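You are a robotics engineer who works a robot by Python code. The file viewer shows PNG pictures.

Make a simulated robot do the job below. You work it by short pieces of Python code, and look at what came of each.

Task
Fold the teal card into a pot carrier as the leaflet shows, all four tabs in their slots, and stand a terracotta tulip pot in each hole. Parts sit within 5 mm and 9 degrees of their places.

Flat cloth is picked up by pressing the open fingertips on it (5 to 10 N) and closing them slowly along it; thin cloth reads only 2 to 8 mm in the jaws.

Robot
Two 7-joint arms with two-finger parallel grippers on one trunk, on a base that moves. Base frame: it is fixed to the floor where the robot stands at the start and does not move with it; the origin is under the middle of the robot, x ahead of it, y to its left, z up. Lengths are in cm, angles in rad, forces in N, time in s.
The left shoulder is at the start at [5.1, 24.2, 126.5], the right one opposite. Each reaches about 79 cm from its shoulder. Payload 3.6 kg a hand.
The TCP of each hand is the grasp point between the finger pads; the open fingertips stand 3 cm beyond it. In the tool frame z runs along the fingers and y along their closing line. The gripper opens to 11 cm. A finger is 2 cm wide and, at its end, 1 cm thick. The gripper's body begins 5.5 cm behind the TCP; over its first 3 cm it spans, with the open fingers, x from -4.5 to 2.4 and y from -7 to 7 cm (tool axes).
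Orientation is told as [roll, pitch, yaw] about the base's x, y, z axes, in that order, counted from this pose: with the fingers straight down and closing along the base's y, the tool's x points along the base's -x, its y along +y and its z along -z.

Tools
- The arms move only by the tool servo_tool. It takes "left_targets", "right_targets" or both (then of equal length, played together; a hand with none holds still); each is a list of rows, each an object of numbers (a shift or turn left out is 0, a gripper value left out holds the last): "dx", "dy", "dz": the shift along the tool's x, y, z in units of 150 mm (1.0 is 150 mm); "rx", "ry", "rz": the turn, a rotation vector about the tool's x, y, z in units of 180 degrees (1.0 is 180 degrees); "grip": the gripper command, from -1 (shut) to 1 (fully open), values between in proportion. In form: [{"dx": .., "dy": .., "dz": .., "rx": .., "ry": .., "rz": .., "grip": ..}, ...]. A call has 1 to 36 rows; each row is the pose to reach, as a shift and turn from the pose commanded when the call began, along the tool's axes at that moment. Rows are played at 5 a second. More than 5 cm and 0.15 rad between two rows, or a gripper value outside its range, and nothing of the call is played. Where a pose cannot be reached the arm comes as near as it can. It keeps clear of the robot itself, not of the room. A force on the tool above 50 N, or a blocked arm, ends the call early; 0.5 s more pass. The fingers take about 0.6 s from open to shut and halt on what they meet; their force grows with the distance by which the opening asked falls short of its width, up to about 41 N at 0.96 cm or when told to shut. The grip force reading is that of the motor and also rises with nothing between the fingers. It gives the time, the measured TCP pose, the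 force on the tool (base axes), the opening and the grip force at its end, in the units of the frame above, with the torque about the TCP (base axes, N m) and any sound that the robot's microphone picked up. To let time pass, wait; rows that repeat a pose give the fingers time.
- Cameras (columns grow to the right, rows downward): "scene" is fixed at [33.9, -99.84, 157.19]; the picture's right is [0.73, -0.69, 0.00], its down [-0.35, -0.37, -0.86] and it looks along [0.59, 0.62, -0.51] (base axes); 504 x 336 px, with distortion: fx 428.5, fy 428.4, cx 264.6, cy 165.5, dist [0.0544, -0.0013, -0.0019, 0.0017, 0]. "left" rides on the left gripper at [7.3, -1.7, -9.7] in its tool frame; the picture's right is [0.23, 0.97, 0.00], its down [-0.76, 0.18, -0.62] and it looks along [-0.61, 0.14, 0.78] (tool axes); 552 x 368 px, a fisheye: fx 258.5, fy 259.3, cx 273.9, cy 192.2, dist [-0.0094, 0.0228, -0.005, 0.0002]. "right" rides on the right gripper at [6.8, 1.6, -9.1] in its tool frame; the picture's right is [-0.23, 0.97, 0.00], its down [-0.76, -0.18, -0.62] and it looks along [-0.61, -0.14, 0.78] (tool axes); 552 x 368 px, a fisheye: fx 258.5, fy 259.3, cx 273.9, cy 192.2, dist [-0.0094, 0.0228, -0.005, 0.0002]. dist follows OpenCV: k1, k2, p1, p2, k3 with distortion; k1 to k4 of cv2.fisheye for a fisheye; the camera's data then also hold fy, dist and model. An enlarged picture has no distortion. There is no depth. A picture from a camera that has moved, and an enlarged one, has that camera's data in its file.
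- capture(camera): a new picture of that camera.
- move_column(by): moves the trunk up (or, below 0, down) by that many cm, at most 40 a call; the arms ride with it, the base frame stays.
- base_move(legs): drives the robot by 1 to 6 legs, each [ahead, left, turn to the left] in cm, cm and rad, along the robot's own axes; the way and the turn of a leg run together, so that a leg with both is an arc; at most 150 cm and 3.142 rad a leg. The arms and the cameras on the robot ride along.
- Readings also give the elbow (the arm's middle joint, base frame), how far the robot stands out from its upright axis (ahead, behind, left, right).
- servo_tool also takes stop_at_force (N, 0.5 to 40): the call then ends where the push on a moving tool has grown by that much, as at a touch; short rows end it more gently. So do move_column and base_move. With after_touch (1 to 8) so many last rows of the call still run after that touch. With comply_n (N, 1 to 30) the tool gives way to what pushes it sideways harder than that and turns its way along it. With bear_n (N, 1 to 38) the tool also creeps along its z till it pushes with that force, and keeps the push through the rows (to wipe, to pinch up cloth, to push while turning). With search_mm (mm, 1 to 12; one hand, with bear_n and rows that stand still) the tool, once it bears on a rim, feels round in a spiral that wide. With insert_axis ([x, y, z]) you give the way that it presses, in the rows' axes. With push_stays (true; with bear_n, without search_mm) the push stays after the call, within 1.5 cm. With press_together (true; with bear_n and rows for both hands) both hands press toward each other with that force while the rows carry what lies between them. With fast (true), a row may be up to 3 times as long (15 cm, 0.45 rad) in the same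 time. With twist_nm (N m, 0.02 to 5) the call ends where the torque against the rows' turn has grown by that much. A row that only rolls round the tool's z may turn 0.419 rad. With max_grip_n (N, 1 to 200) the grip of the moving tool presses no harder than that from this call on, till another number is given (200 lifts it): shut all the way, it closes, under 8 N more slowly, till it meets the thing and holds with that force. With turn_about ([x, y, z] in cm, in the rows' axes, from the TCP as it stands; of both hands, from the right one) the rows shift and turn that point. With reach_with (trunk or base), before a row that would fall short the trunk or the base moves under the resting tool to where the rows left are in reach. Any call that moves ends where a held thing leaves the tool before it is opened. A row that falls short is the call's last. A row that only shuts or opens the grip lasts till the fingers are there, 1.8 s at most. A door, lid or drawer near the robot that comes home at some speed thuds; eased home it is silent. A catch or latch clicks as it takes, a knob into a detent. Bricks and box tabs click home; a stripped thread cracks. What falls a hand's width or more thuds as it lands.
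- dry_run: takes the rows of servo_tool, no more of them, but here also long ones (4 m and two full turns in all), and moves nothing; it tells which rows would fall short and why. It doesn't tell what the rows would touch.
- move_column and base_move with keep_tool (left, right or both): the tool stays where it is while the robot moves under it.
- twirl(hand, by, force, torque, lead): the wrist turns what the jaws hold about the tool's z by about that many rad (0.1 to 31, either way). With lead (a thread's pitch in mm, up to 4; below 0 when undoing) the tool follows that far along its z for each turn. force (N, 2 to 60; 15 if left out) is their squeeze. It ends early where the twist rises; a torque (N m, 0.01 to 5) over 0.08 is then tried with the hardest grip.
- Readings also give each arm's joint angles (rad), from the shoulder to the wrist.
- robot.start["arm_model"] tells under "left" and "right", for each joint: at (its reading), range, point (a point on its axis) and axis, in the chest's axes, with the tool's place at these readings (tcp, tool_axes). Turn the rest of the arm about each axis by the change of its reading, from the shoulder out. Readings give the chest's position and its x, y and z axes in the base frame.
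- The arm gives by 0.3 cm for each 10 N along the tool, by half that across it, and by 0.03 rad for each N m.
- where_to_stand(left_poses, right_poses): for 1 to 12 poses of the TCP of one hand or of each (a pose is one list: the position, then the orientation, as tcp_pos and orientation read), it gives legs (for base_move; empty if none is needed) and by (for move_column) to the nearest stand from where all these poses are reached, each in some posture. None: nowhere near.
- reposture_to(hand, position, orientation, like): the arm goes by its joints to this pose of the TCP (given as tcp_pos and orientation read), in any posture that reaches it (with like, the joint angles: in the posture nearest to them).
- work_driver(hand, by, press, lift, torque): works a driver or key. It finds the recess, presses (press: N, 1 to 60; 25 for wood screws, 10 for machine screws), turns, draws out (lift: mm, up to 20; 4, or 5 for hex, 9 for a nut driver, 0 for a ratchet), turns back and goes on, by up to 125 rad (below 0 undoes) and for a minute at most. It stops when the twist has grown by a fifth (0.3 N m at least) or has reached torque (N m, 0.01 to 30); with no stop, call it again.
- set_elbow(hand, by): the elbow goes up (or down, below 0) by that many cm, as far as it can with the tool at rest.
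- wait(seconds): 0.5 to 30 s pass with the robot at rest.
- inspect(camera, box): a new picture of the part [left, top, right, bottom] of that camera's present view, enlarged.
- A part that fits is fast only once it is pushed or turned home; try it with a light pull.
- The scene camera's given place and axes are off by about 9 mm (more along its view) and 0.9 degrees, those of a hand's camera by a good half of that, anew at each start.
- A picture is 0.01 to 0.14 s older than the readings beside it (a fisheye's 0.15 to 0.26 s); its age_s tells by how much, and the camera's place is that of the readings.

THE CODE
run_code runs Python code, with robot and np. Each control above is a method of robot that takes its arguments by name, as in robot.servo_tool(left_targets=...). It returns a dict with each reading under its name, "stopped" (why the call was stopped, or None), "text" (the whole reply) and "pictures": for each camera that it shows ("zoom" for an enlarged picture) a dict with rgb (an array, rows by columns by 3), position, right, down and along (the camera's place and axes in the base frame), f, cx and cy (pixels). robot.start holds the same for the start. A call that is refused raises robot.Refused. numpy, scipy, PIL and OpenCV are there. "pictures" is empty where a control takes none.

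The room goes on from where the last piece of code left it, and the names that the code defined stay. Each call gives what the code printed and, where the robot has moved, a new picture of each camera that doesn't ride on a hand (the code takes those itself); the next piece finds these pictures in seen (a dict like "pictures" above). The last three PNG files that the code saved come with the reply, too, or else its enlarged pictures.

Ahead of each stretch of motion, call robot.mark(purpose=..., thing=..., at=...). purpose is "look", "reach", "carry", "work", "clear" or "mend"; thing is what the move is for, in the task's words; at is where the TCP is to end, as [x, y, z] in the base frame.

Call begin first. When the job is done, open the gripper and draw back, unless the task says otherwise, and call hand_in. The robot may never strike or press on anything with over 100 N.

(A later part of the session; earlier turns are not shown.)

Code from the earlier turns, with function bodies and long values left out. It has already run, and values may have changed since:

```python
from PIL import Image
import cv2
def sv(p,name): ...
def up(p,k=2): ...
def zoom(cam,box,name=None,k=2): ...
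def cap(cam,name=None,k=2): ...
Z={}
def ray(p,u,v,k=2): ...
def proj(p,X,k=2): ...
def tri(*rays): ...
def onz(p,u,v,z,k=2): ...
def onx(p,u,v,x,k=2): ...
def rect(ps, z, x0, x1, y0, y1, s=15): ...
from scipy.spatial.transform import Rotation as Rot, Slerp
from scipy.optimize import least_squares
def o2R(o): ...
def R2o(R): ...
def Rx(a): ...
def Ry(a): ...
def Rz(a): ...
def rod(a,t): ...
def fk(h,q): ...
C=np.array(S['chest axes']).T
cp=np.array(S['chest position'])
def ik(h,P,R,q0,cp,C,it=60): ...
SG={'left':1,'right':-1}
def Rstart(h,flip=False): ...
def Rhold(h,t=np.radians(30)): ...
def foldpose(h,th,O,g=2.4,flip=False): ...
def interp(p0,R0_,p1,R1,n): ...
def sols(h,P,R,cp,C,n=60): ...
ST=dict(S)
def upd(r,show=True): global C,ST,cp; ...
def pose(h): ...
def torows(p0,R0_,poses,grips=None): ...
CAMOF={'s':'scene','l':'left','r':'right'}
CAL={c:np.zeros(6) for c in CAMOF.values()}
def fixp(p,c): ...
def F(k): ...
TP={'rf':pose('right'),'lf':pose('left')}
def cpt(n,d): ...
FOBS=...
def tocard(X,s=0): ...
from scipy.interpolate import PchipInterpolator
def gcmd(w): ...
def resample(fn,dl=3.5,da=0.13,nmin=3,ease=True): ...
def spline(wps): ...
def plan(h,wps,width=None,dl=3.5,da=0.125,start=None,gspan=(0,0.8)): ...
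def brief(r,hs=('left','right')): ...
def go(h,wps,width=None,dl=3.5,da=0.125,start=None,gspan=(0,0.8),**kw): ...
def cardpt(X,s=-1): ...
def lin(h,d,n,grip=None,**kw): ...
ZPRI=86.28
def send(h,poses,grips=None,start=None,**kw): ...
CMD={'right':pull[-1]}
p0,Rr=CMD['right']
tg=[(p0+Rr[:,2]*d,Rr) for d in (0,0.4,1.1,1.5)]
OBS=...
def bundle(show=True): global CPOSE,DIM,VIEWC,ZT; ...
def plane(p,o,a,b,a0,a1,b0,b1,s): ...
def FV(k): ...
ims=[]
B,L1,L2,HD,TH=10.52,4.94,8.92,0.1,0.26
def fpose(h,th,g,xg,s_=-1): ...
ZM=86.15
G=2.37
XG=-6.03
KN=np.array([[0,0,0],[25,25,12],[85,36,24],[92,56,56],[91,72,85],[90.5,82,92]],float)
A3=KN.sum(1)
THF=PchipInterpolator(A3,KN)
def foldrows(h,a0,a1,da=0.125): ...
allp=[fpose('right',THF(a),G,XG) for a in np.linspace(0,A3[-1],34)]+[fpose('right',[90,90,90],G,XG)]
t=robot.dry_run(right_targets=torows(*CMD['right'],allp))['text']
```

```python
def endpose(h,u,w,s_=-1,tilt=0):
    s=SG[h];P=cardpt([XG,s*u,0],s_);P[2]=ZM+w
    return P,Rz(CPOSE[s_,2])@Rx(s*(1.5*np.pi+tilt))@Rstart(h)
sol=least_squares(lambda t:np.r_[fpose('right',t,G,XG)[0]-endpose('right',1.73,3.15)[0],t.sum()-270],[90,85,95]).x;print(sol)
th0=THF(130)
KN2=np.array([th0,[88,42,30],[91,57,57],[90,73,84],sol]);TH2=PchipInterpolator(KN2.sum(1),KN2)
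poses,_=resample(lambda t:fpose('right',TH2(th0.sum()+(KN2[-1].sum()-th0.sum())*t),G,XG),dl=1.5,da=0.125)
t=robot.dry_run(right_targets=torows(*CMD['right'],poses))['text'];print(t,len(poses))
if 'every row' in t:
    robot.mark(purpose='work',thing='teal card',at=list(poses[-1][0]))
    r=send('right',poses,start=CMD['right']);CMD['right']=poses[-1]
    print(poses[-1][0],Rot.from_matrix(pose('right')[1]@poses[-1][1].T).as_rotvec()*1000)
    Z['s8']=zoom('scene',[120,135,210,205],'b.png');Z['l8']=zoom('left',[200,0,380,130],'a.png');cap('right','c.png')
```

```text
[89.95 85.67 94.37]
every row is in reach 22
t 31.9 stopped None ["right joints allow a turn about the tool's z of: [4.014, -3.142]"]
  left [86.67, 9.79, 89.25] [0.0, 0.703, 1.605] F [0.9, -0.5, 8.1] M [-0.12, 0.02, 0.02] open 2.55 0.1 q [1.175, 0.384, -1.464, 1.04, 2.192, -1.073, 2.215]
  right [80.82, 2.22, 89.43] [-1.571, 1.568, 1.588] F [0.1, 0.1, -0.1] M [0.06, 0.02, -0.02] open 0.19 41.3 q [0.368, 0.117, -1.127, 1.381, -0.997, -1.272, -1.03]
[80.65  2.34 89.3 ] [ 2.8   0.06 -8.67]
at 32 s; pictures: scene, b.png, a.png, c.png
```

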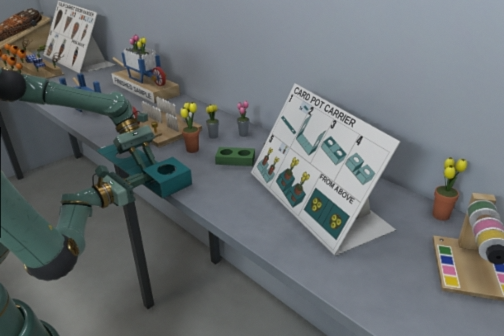

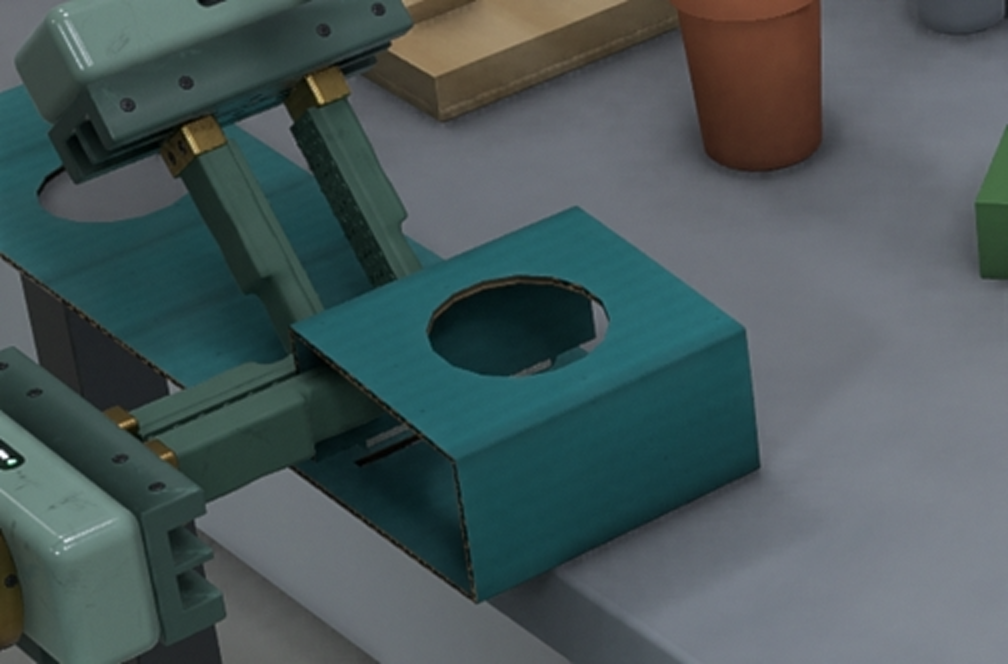

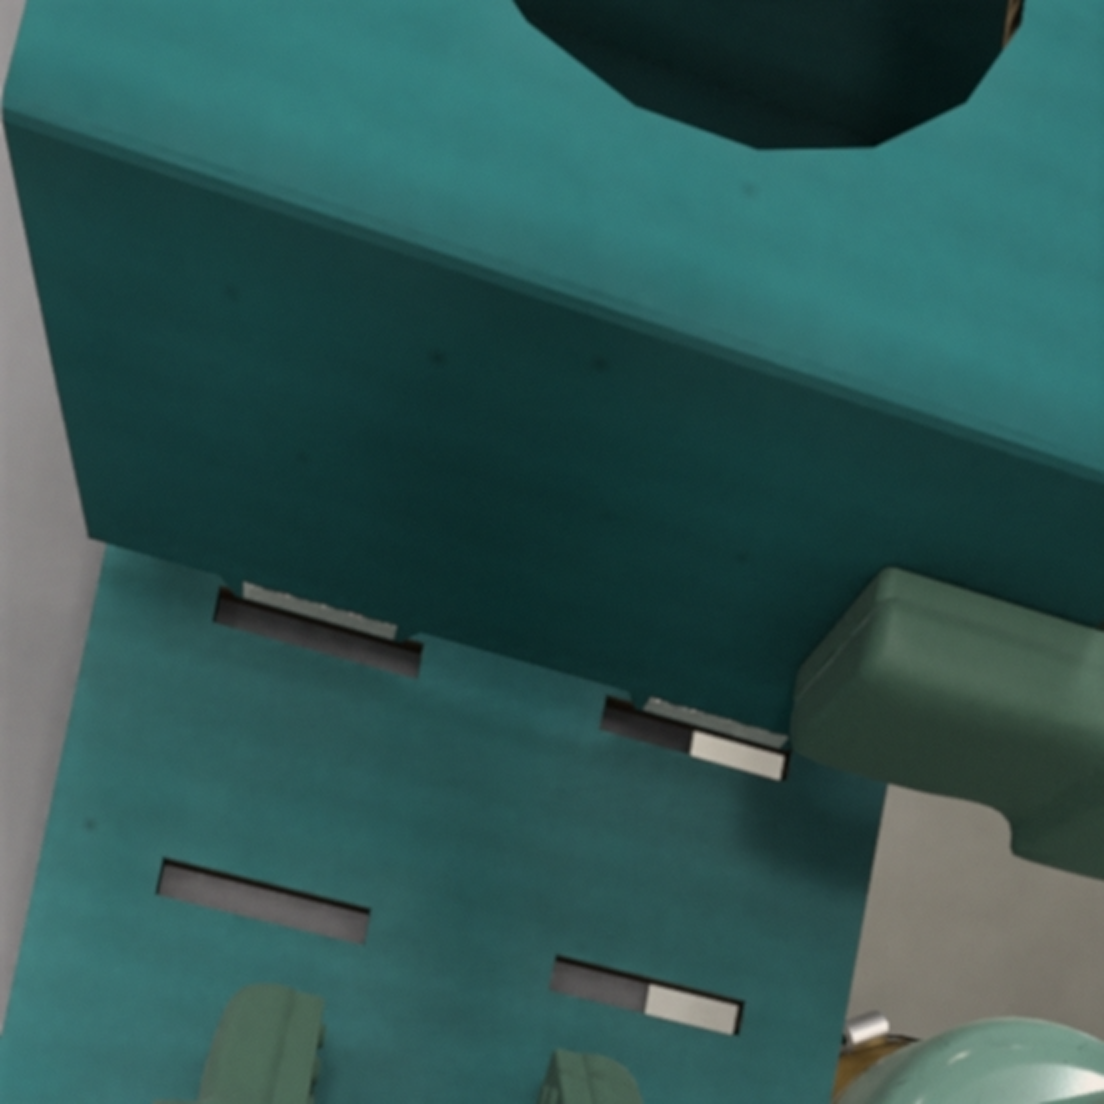

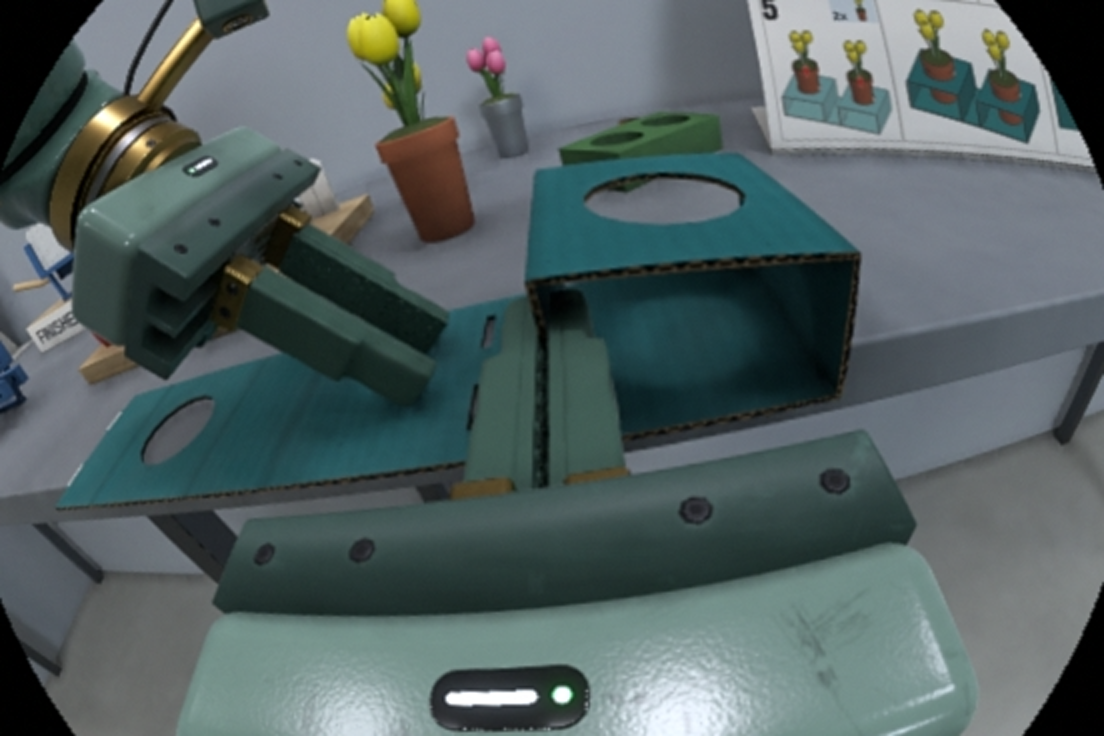

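```python
Z['s9']=zoom('scene',[145,160,181,188],'b.png');Z['l9']=zoom('left',[215,45,345,95],'a.png')
Z['r9']=zoom('right',[215,120,330,235],'c.png')
```

```text
at 32 s; pictures: b.png, a.png, c.png
```

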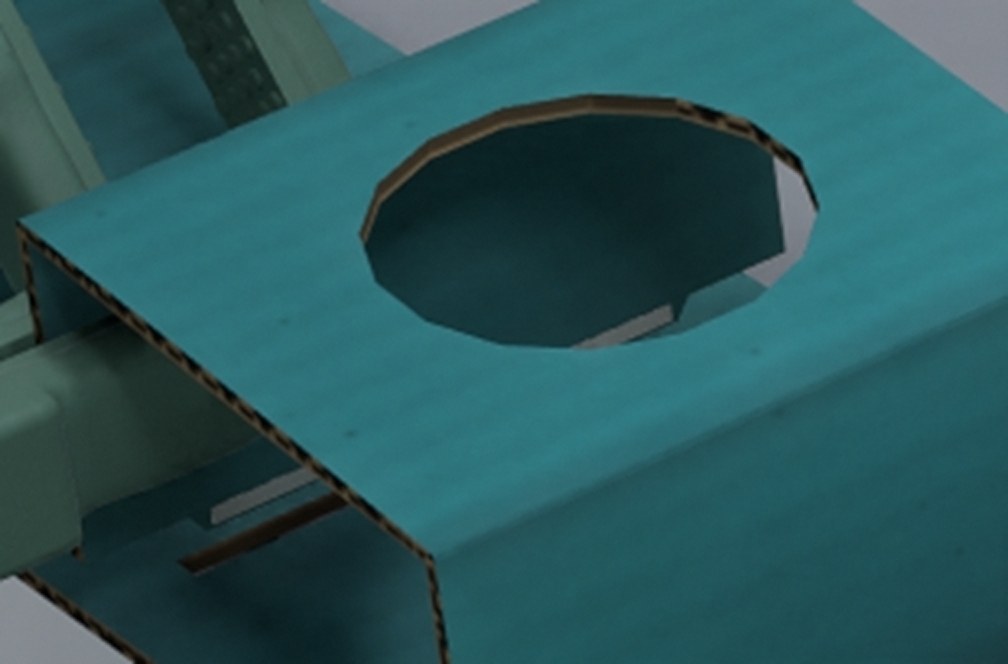

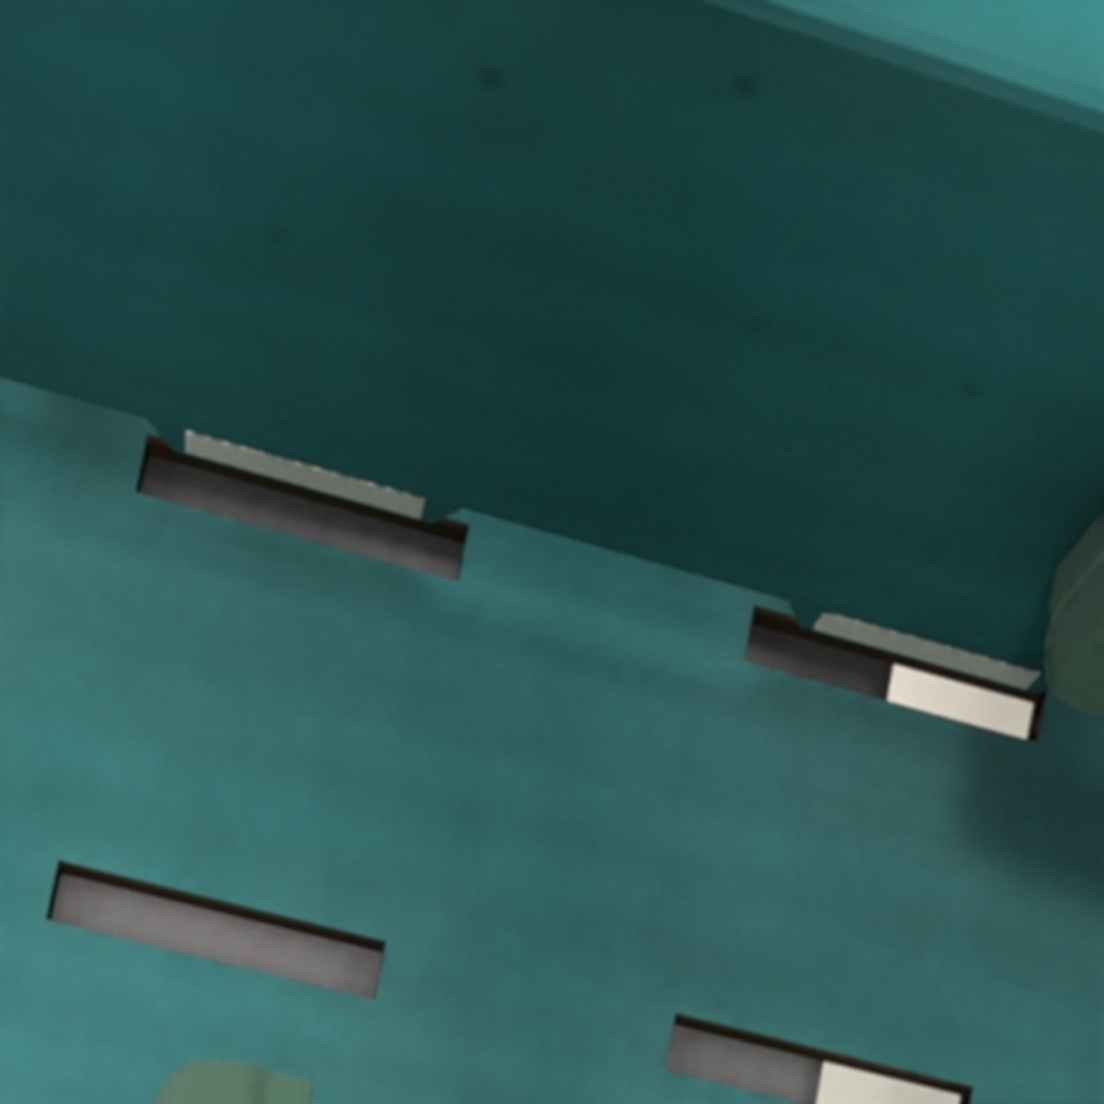

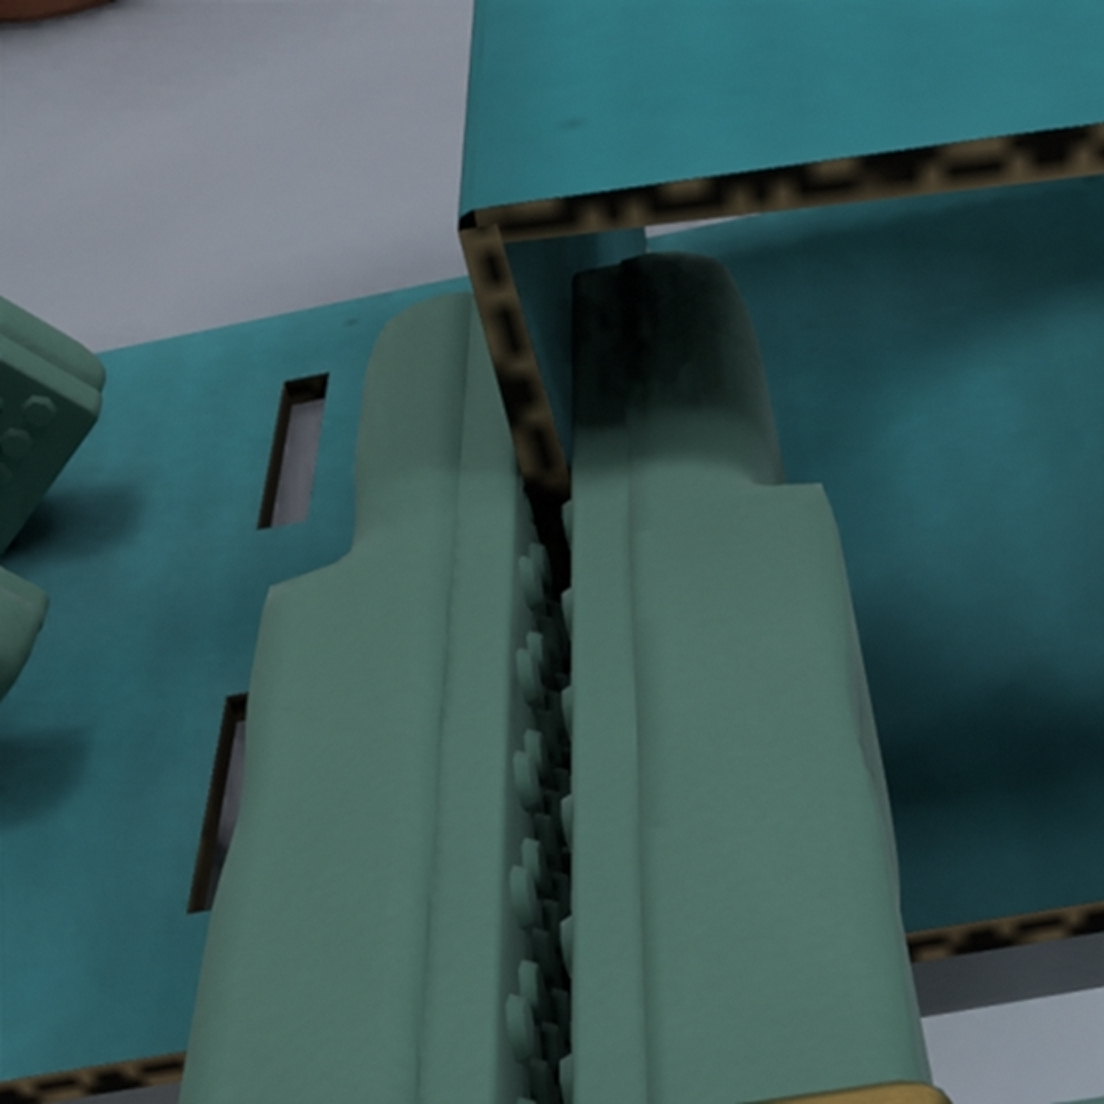

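```python
def app(k,u,v,s=-1):
    o,d=ray(F(k),u,v);X=tocard(onz(F(k),u,v,ZT),s);d=Rz(-CPOSE[s,2])@d;return X,-d[:2]/d[2]
with np.printoptions(precision=3):
    for n,k,u,v in [('slot','l9',148,436),('slot','l9',136,491),('slot','l9',469,524),('slot','l9',459,581),('slot','l9',754,605),('slot','l9',744,659),('tab','l9',184,453),('tab','l9',421,518),('tab','l9',812,629),('tab','l9',1027,690),
     ('slot','s9',177,562),('slot','s9',196,576),('tab','s9',212,526),('sh','s9',84,561),('sh','s9',785,250),('sh','l8',89,537)]:
        print(n,k,*app(k,u,v))
yl=app('l9',812,629)[0][1]-(app('l9',754,605)[0][1]+app('l9',744,659)[0][1])/2; tl=app('l9',812,629)[1][1]
ys=app('s9',212,526)[0][1]-(app('s9',177,562)[0][1]+app('s9',196,576)[0][1])/2; ts=app('s9',212,526)[1][1]
print(np.linalg.solve([[1,tl],[1,ts]],[yl-0.135,ys+0.135]))
```

```text
slot l9 [ 3.71 -1.93  0.  ] [ 0.145 -0.584]
slot l9 [ 3.715 -1.481  0.   ] [ 0.145 -0.554]
slot l9 [ 1.145 -1.941  0.   ] [-0.027 -0.585]
slot l9 [ 1.135 -1.469  0.   ] [-0.028 -0.553]
slot l9 [-1.248 -1.928  0.   ] [-0.188 -0.584]
slot l9 [-1.25  -1.469  0.   ] [-0.188 -0.553]
tab l9 [ 3.418 -1.876  0.   ] [ 0.125 -0.58 ]
tab l9 [ 1.525 -1.883  0.   ] [-0.002 -0.581]
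tab l9 [-1.76  -1.864  0.   ] [-0.223 -0.58 ]
tab l9 [-3.657 -1.854  0.   ] [-0.35  -0.579]
slot s9 [-3.77  -1.561  0.   ] [0.726 1.438]
slot s9 [-3.776 -2.01   0.   ] [0.726 1.432]
tab s9 [-3.012 -1.154  0.   ] [0.737 1.444]
sh s9 [-4.577 -0.707  0.   ] [0.714 1.45 ]
sh s9 [ 5.911 -0.747  0.   ] [0.865 1.45 ]
sh l8 [ 5.32  -2.088  0.   ] [ 0.253 -0.595]
[0.01 0.53]
at 32 s; pictures: none, as the robot has not moved
```

```python
p0,Rr=CMD['right']
poses=[(p0+[0,0,-d],Rr) for d in (0.2,0.4,0.52,0.62,0.72,0.8,0.87,0.92)]
robot.mark(purpose='work',thing='tabs',at=list(poses[-1][0]))
r=send('right',poses,start=CMD['right'],stop_at_force=14)
CMD['right']=poses[-1] if not r['stopped'] else pose('right')
Z['s10']=zoom('scene',[145,160,181,188],'b.png');Z['l10']=zoom('left',[205,40,345,100],'a.png')
```

```text
t 33.9 stopped None ["right joints allow a turn about the tool's z of: [4.014, -3.142]", 'heard: click, click']
  left [86.66, 9.79, 89.25] [-0.002, 0.703, 1.604] F [0.6, -0.5, 7.2] M [-0.1, -0.04, 0.01] open 2.55 0.0 q [1.175, 0.382, -1.464, 1.038, 2.192, -1.073, 2.215]
  right [80.82, 2.27, 88.62] [1.99, 1.565, -1.13] F [-0.2, -0.4, 4.4] M [-0.29, 0.03, 0.0] open 0.19 41.4 q [0.37, 0.108, -1.133, 1.342, -1.016, -1.271, -1.002]
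at 34 s; pictures: scene, b.png, a.png
```

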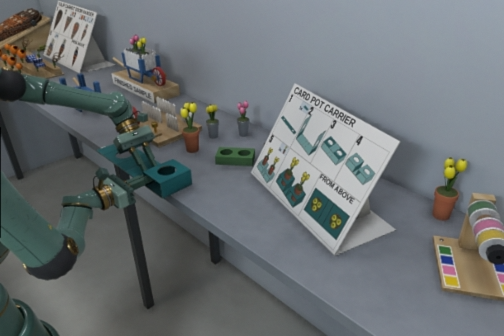

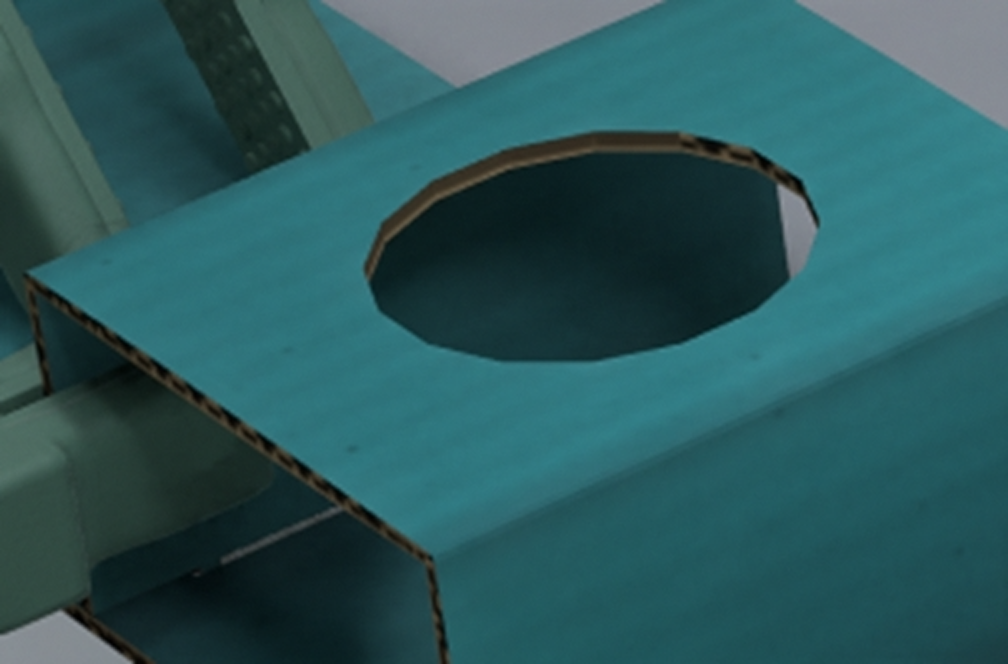

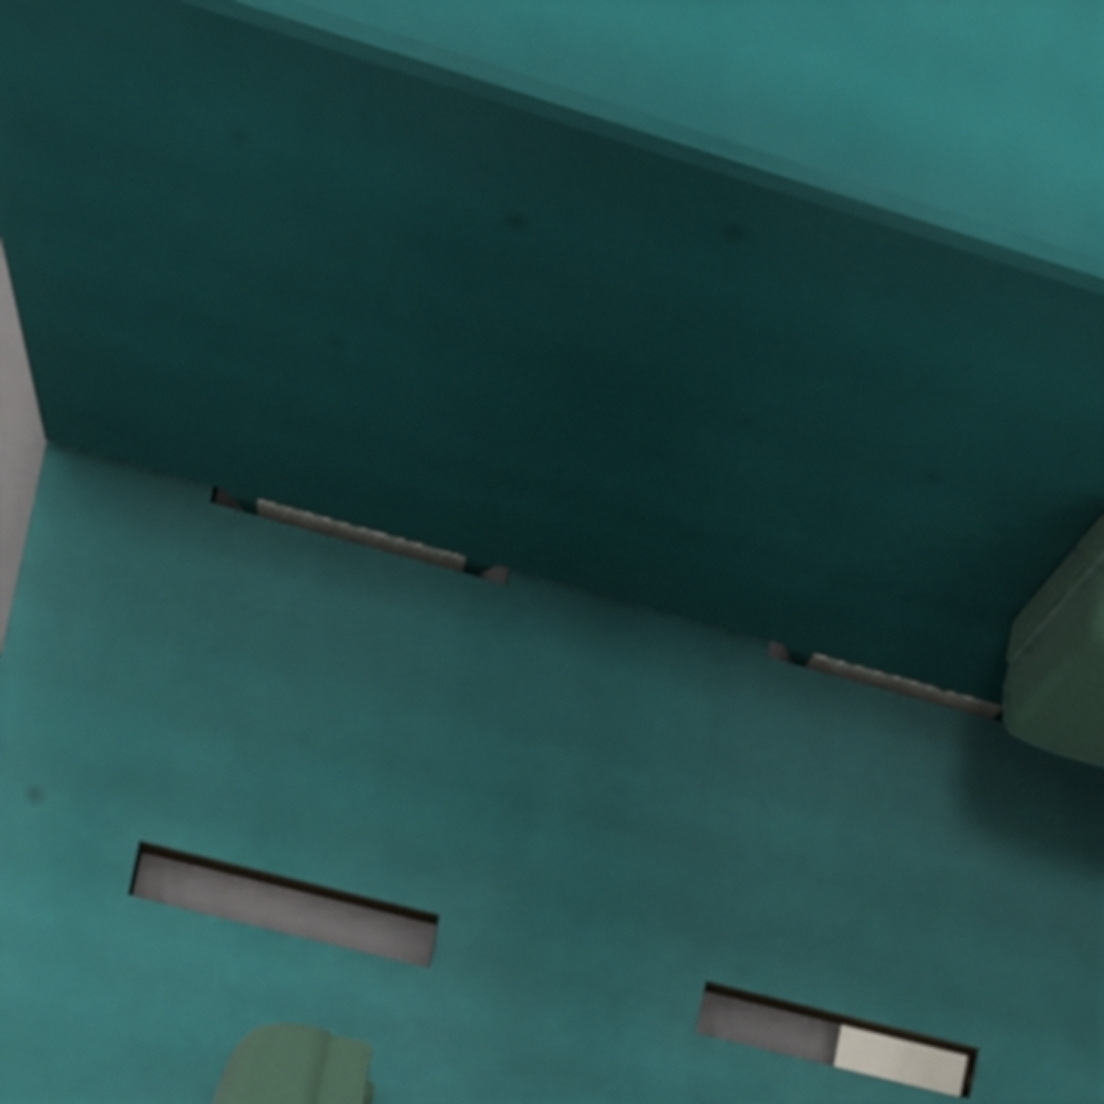

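```python
p0,Rr=CMD['right']
poses=[(p0+[0,0,d],Rr) for d in (0.12,0.2)]
robot.mark(purpose='work',thing='tabs',at=list(poses[-1][0]))
r=send('right',poses,start=CMD['right']);CMD['right']=poses[-1]
zoom('left',[205,40,345,100],'a.png')
# left fold path, clear of the finished box
KN=np.array([[0,0,0],[25,25,14],[72,38,32],[84,54,68],[88,72,92],sol],float);A3=KN.sum(1);THF=PchipInterpolator(A3,KN)
for a in np.arange(120,271,10):
    P,R=fpose('left',THF(a),G,XG)
    print(a,THF(a),'tip',tocard(P+R@[-2.7,0,0],2)[1:],'finger',[tocard(P+R@[x,1.6,0],2)[1:] for x in(-1,1)])
```

```text
t 34.4 stopped None ["right joints allow a turn about the tool's z of: [4.014, -3.142]"]
  left [86.67, 9.79, 89.25] [0.0, 0.703, 1.605] F [-0.8, 0.8, 9.0] M [-0.07, -0.01, 0.04] open 2.55 0.1 q [1.175, 0.384, -1.464, 1.04, 2.192, -1.073, 2.215]
  right [80.65, 2.19, 88.67] [-1.65, 1.569, 1.512] F [-0.1, -0.4, 0.0] M [-0.04, -0.03, 0.0] open 0.19 41.2 q [0.368, 0.11, -1.131, 1.347, -1.012, -1.271, -1.002]
120 [61.8  34.25 25.75] tip [ 9.16 17.29] finger [array([11.41, 16.69]), array([12.47, 14.99])]
130 [67.32 35.81 28.35] tip [ 6.96 16.79] finger [array([ 9.29, 16.57]), array([10.61, 15.07])]
140 [71.4  37.6  31.35] tip [ 5.22 16.08] finger [array([ 7.55, 16.23]), array([ 9.09, 14.95])]
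150 [74.14 39.65 35.11] tip [ 3.88 15.26] finger [array([ 6.16, 15.75]), array([ 7.87, 14.72])]
160 [76.5  41.83 40.06] tip [ 2.69 14.24] finger [array([ 4.86, 15.1 ]), array([ 6.72, 14.36])]
170 [78.57 44.16 45.86] tip [ 1.69 13.06] finger [array([ 3.67, 14.29]), array([ 5.63, 13.9 ])]
180 [80.36 46.66 52.13] tip [ 0.91 11.78] finger [array([ 2.63, 13.35]), array([ 4.63, 13.32])]
190 [81.92 49.32 58.51] tip [ 0.35 10.45] finger [array([ 1.76, 12.32]), array([ 3.73, 12.65])]
200 [83.27 52.19 64.62] tip [0.01 9.14] finger [array([ 1.06, 11.22]), array([ 2.94, 11.91])]
210 [84.44 55.24 70.25] tip [-0.15  7.88] finger [array([ 0.53, 10.12]), array([ 2.26, 11.11])]
220 [85.38 58.47 76.4 ] tip [-0.09  6.64] finger [array([0.17, 8.96]), array([ 1.7 , 10.25])]
230 [86.18 62.04 82.59] tip [0.14 5.44] finger [array([-0.03,  7.77]), array([1.24, 9.32])]
240 [86.95 66.13 87.93] tip [0.46 4.3 ] finger [array([-0.12,  6.56]), array([0.85, 8.31])]
250 [87.81 70.94 91.56] tip [0.78 3.17] finger [array([-0.15,  5.31]), array([0.52, 7.2 ])]
260 [88.83 77.34 93.42] tip [1.14 1.88] finger [array([-0.12,  3.84]), array([0.24, 5.81])]
270 [89.95 85.67 94.37] tip [1.73 0.36] finger [array([0.13, 2.06]), array([0.13, 4.06])]
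at 34 s; pictures: scene, a.png
```

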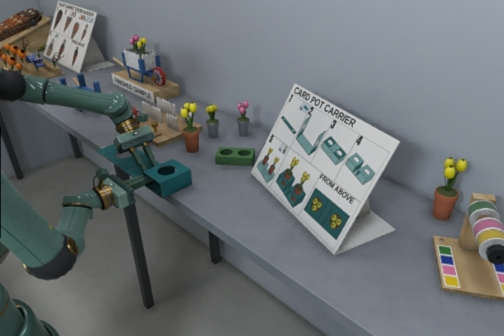

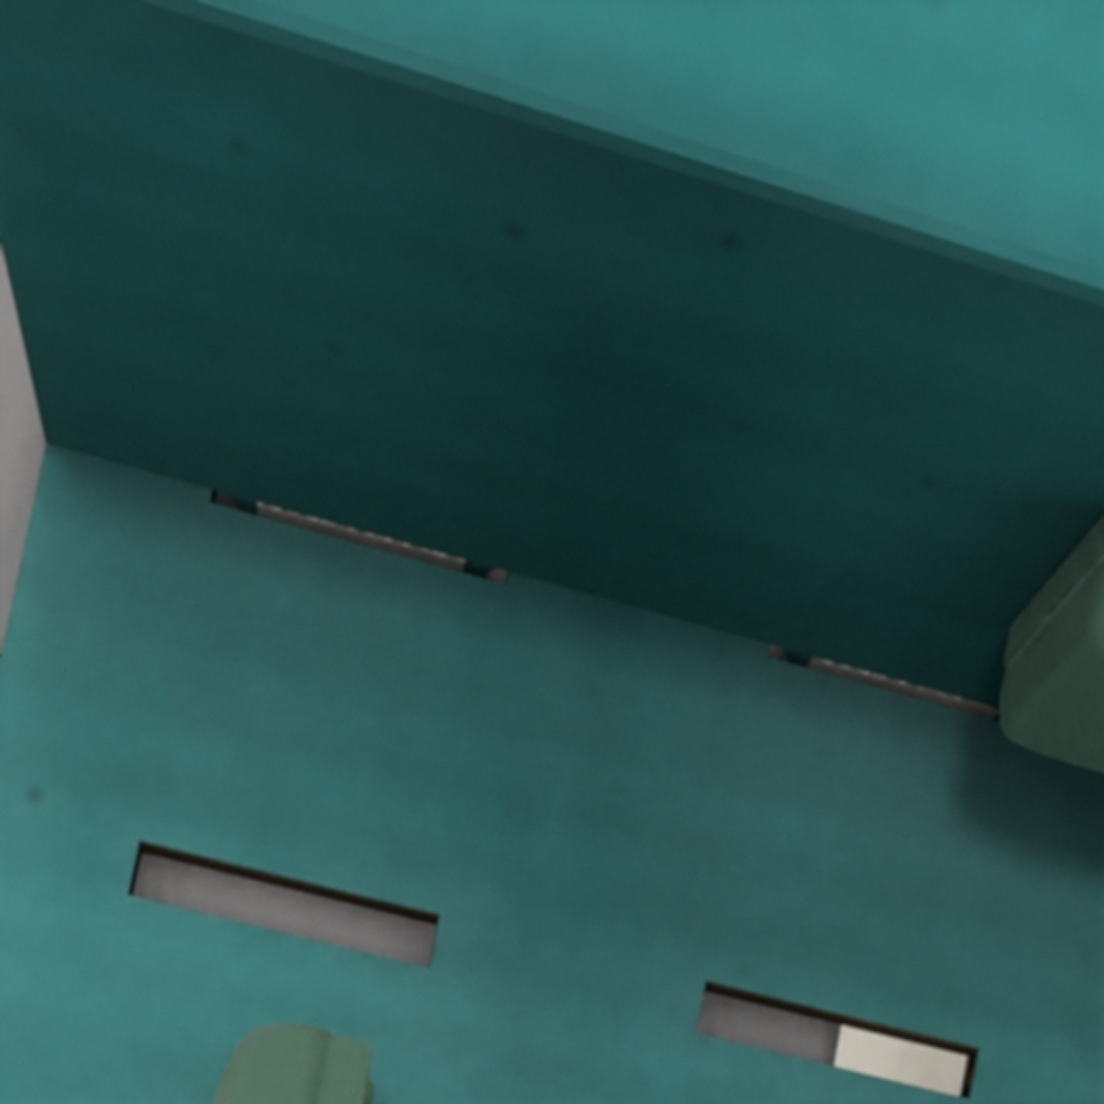

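```python
p0,Rr=CMD['right']
poses=[(p0+[0,0,0.12],Rr)]
r=send('right',poses,start=CMD['right']);CMD['right']=poses[-1]
zoom('left',[205,40,345,100],'a.png')
def handpts(h,w):
    pts=[]
    def box(x,y,z,n=(3,5,4)):
        for a in np.linspace(*x,n[0]):
            for b in np.linspace(*y,n[1]):
                for c in np.linspace(*z,n[2]): pts.append([a,b,c])
    for s in(-1,1):
        box((-1,1),(s*w/2,s*(w/2+1)),(1,3),(2,2,3));box((-1,1),(s*w/2,s*(w/2+1.5)),(-5.5,1),(2,2,7))
    box((-4.5,2.4),(-7,7),(-8.5,-5.5),(5,9,3));box((-4.5,3.2),(-7.6,7.6),(-12.5,-8.5),(5,9,3));box((-4,4),(-4,4),(-22,-12.5))
    box((6,10),(-SG[h]*1.8-1.8,-SG[h]*1.8+1.8),(-13.5,-8.5),(3,3,3))
    return np.array(pts)
def boxdist(X,lo,hi):
    d=np.maximum(np.maximum(np.array(lo)-X,X-np.array(hi)),0);return np.linalg.norm(d,axis=1).min()
def clear(h,poses,w,obst,s=2):
    out={}
    for P,R in poses:
        X=(P+handpts(h,w)@R.T-np.r_[CPOSE[s,:2],ZT])@Rz(CPOSE[s,2])
        for n,(lo,hi) in obst.items(): out.setdefault(n,[]).append(round(boxdist(X,lo,hi),1))
    for n,v in out.items(): print('  ',n,np.array(v))
OB={'table':([-2.9,-100,-4],[50,100,-0.26]),'card':([-5.2,-10,-.26],[5.2,29.5,0]),'box':([-5.2,-10.7,0],[5.2,-1.55,5.0])}
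YAW=CPOSE[2,2]
XGL=-5.19+1.7-3
PGL,RGL=fpose('left',[0,0,0],G,XGL)
pl0,Rl0=pose('left');sl=Slerp([0,1],Rot.from_matrix([Rl0,RGL]))
WL=[(pl0+[-0.3,1.5,2.5],Rl0),(np.array([80,22,91.5]),sl(0.55).as_matrix()),(PGL+Rz(YAW)@[-3.6,0,0.2],RGL),(PGL,RGL)]
posL,_=resample(spline([(pl0,Rl0)]+WL),2.5,0.125);print(len(posL));clear('left',posL,2.0,OB)
fl=[fpose('left',THF(a),G,XGL) for a in np.linspace(0,270,21)[1:]]
print(robot.dry_run(left_targets=torows(pl0,Rl0,posL[1::2]+[posL[-1]]+fl))['text'])
RHR=Rz(YAW)@Rhold('right',np.radians(30));PHR=cardpt([0.1,-5,4.9])-RHR@[-1,0,3]
pr0,Rr0=CMD['right'];sl=Slerp([0,1],Rot.from_matrix([Rr0,RHR]))
WR=[(pr0+Rz(YAW)@[-3.4,0,0],Rr0),(pr0+[-3.6,-1,4.5],sl(0.15).as_matrix()),(PHR+[-3,0.5,3.2],sl(0.75).as_matrix()),(PHR+[0,0,0.8],RHR)]
posR,_=resample(spline([(pr0,Rr0)]+WR),2.0,0.125);print(len(posR));clear('right',posR,5.8,OB)
print(robot.dry_run(right_targets=torows(pr0,Rr0,posR))['text'])
for h,ps_ in(('left',posL+fl),('right',posR)):
    q=np.array(ST[h+'_joint angles'])
    for i,(p,R) in enumerate(ps_):
        q,e,el=ik(h,p,R,q,cp,C)
        if i%3==0 or i==len(ps_)-1:print(h,i,q,round(e,3),el)
```

```text
t 35.0 stopped None ["right joints allow a turn about the tool's z of: [4.014, -3.142]"]
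  left [86.67, 9.79, 89.25] [0.0, 0.703, 1.605] F [0.1, 0.1, 8.2] M [-0.08, 0.03, 0.04] open 2.55 0.0 q [1.175, 0.384, -1.464, 1.04, 2.192, -1.073, 2.215]
  right [80.71, 2.24, 88.65] [-1.563, 1.563, 1.599] F [-0.2, -0.6, -2.4] M [0.09, 0.0, -0.05] open 0.19 41.4 q [0.368, 0.11, -1.129, 1.353, -1.012, -1.271, -1.002]
19
   table [1.  2.5 2.7 2.4 2.3 2.1 2.2 2.3 2.6 2.9 3.  3.2 3.3 3.6 4.  4.2 3.  1.4 0.6]
   card [0.8 2.2 2.4 2.2 2.  1.9 1.8 1.7 1.7 1.7 1.5 1.1 1.1 1.3 1.7 2.  1.  0.8 0.8]
   box [ 4.7  5.4  7.   8.4  9.9 11.3 12.8 14.2 15.7 17.2 18.1 19.1 20.2 21.4 22.3 22.7 22.  21.2 20.8]
left hand would fall short: row 25, 26, 27, 28, 29, 30 (row 25: the arm would meet the other arm; short by 1.0 cm and 0.244 rad; the last pose is in reach with the trunk moved by -10.0 cm; with reach_with the robot looks for a place from which the rows are in reach)
19
   table [1.9 2.7 4.  5.  6.5 7.4 7.8 8.2 8.5 8.5 8.5 8.5 8.5 8.4 8.2 7.6 6.8 6.2 6. ]
   card [1.5 1.5 2.  3.6 5.2 6.1 6.6 7.  7.3 7.4 7.6 7.7 7.7 7.8 7.6 7.2 6.5 6.  5.7]
   box [0.  0.  1.2 1.1 1.  1.6 2.1 2.7 3.1 2.9 2.8 2.8 2.8 2.8 2.6 2.2 1.5 1.  0.7]
every row is in reach
left 0 [ 1.19  0.4  -1.47  1.07  2.2  -1.08  2.23] 0.0 [ 62.71  36.88 113.23]
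left 3 [ 1.23  0.61 -1.56  1.42  1.87 -0.83  2.41] 0.0 [ 60.53  42.83 115.31]
left 6 [ 1.17  0.81 -1.6   1.79  0.98 -0.68  3.  ] 0.0 [ 56.25  47.79 115.26]
left 9 [ 0.47  0.82 -0.93  1.98  0.4  -0.88  2.99] 0.0 [ 45.71  48.05 105.86]
left 12 [-0.01  0.67 -0.54  1.95 -0.33 -0.62  3.  ] 0.0 [ 35.81  44.56 100.92]
left 15 [-0.2  -0.16  0.26  1.69 -1.33  0.39  2.61] 0.0 [30.55 21.98 95.91]
left 18 [-0.06 -0.21  0.34  1.54 -1.27  0.48  2.41] 0.0 [34.82 20.76 95.61]
left 21 [-0.15 -0.13  0.13  1.85 -1.91  0.2   2.58] 0.0 [32.15 22.65 95.57]
left 24 [-0.16 -0.32  0.07  2.03 -2.63  0.32  2.35] 0.0 [32.43 16.45 96.92]
left 27 [-0.19 -0.4  -0.12  1.98 -2.86  0.18  1.78] 0.061 [31.86 13.64 98.1 ]
left 30 [-0.19 -0.4  -0.21  1.84 -2.86 -0.    1.19] 0.103 [31.91 13.41 98.2 ]
left 33 [-0.17 -0.4  -0.23  1.69 -2.86 -0.14  0.53] 0.103 [32.52 13.37 98.13]
left 36 [-0.14 -0.4  -0.22  1.56 -2.86 -0.26 -0.13] 0.082 [33.34 13.44 98.  ]
left 38 [-0.1  -0.4  -0.19  1.43 -2.86 -0.37 -0.51] 0.057 [34.37 13.54 97.87]
right 0 [ 0.35  0.12 -1.14  1.37 -1.01 -1.28 -1.01] 0.0 [ 47.69 -22.62  96.57]
right 3 [ 0.31  0.24 -1.17  1.64 -0.89 -1.23 -1.25] 0.0 [ 46.49 -26.61  96.56]
right 6 [ 0.45  0.46 -1.18  1.95 -0.4  -1.09 -1.73] 0.0 [ 49.95 -32.93  99.52]
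right 9 [ 0.77  0.63 -1.3   2.01  0.2  -0.95 -2.11] 0.0 [ 56.48 -37.34 106.16]
right 12 [ 1.23  0.67 -1.59  1.86  0.88 -0.71 -2.6 ] 0.0 [ 62.67 -38.21 115.57]
right 15 [ 1.94  0.26 -2.55  1.55 -0.08  0.23 -1.55] 0.0 [ 68.41 -27.17 132.7 ]
right 18 [ 1.86  0.15 -2.57  1.23 -0.3   0.68 -1.64] 0.0 [ 69.2  -23.85 130.18]
at 35 s; pictures: scene, a.png
```

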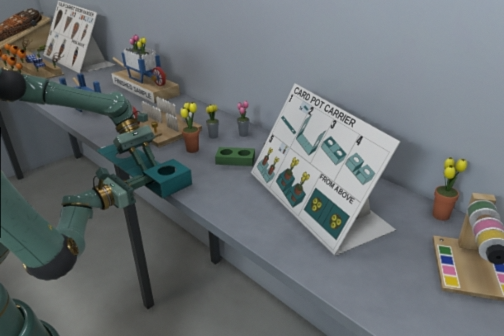

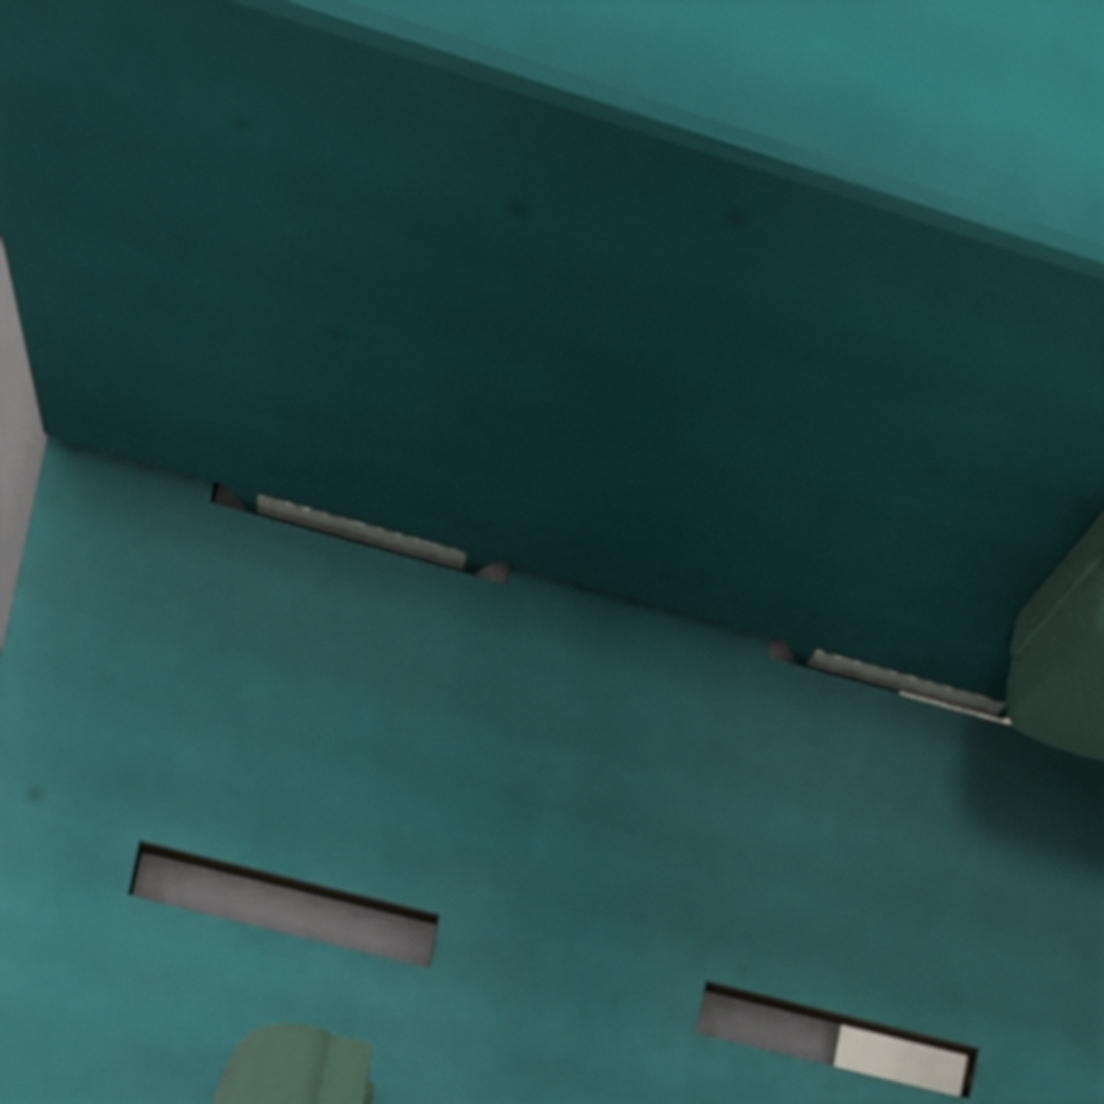

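```python
pr1=pr0+[0,0,-0.13]
WR[0]=(pr1+Rz(YAW)@[-3.4,0,0],Rr0)
posR,_=resample(spline([(pr1,Rr0)]+WR),1.7,0.11)
posR=[(pr1,Rr0)]*2+posR
gR=[gcmd(1.3) if i<6 else gcmd(5.8) for i in range(len(posR))]
pl0c=pl0+[0,0,-0.2]   # commanded pose lies 2 mm under the reading (8 N press)
posL,_=resample(spline([(pl0c,Rl0)]+WL),2.3,0.115)
n=max(len(posR),len(posL)+2)
posL=[(pl0c,Rl0)]*(n-len(posL))+posL; gR+=[gR[-1]]*(n-len(posR)); posR+=[posR[-1]]*(n-len(posR))
gL=[None if i<7 else gcmd(2.0) for i in range(n)]
idx=list(range(3,n-1,2))+[n-1]
t=robot.dry_run(left_targets=torows(pl0c,Rl0,[posL[i] for i in idx]+fl),right_targets=torows(pr0,Rr0,[posR[i] for i in idx]+[posR[-1]]*len(fl)))['text'];print(n,t)
if 'every row' in t:
    robot.mark(purpose='reach',thing='teal card',at=list(PGL))
    r=upd(robot.servo_tool(left_targets=torows(pl0c,Rl0,posL,gL),right_targets=torows(pr0,Rr0,posR,gR)),False);brief(r)
    CMD['left']=posL[-1];CMD['right']=posR[-1];print(PGL,posR[-1][0])
    zoom('scene',[60,60,250,205],'b.png');Z['l11']=zoom('left',[200,90,340,230],'a.png');Z['r11']=zoom('right',[175,15,375,165],'c.png')
```

```text
24 every row is in reach
t 42.5 stopped None ["left joints allow a turn about the tool's z of: [1.047, -2.443]", "right joints allow a turn about the tool's z of: [4.538, -1.745]"]
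  left [79.44, 30.83, 86.07] [-1.571, -0.007, 1.596] F [-0.7, -0.3, -0.7] M [-0.02, -0.01, -0.03] open 1.96 0.0 q [-0.108, 0.038, 0.054, 1.538, -0.325, 0.269, 1.794]
  right [87.03, -1.46, 95.12] [-0.004, 0.527, -1.547] F [-0.5, 0.0, 0.2] M [-0.01, -0.01, -0.01] open 5.83 0.1 q [1.754, 0.269, -2.314, 1.227, -0.757, 0.752, -1.403]
[79.45 30.8  86.15] [86.88 -1.4  95.04]
at 42 s; pictures: scene, b.png, a.png, c.png
```

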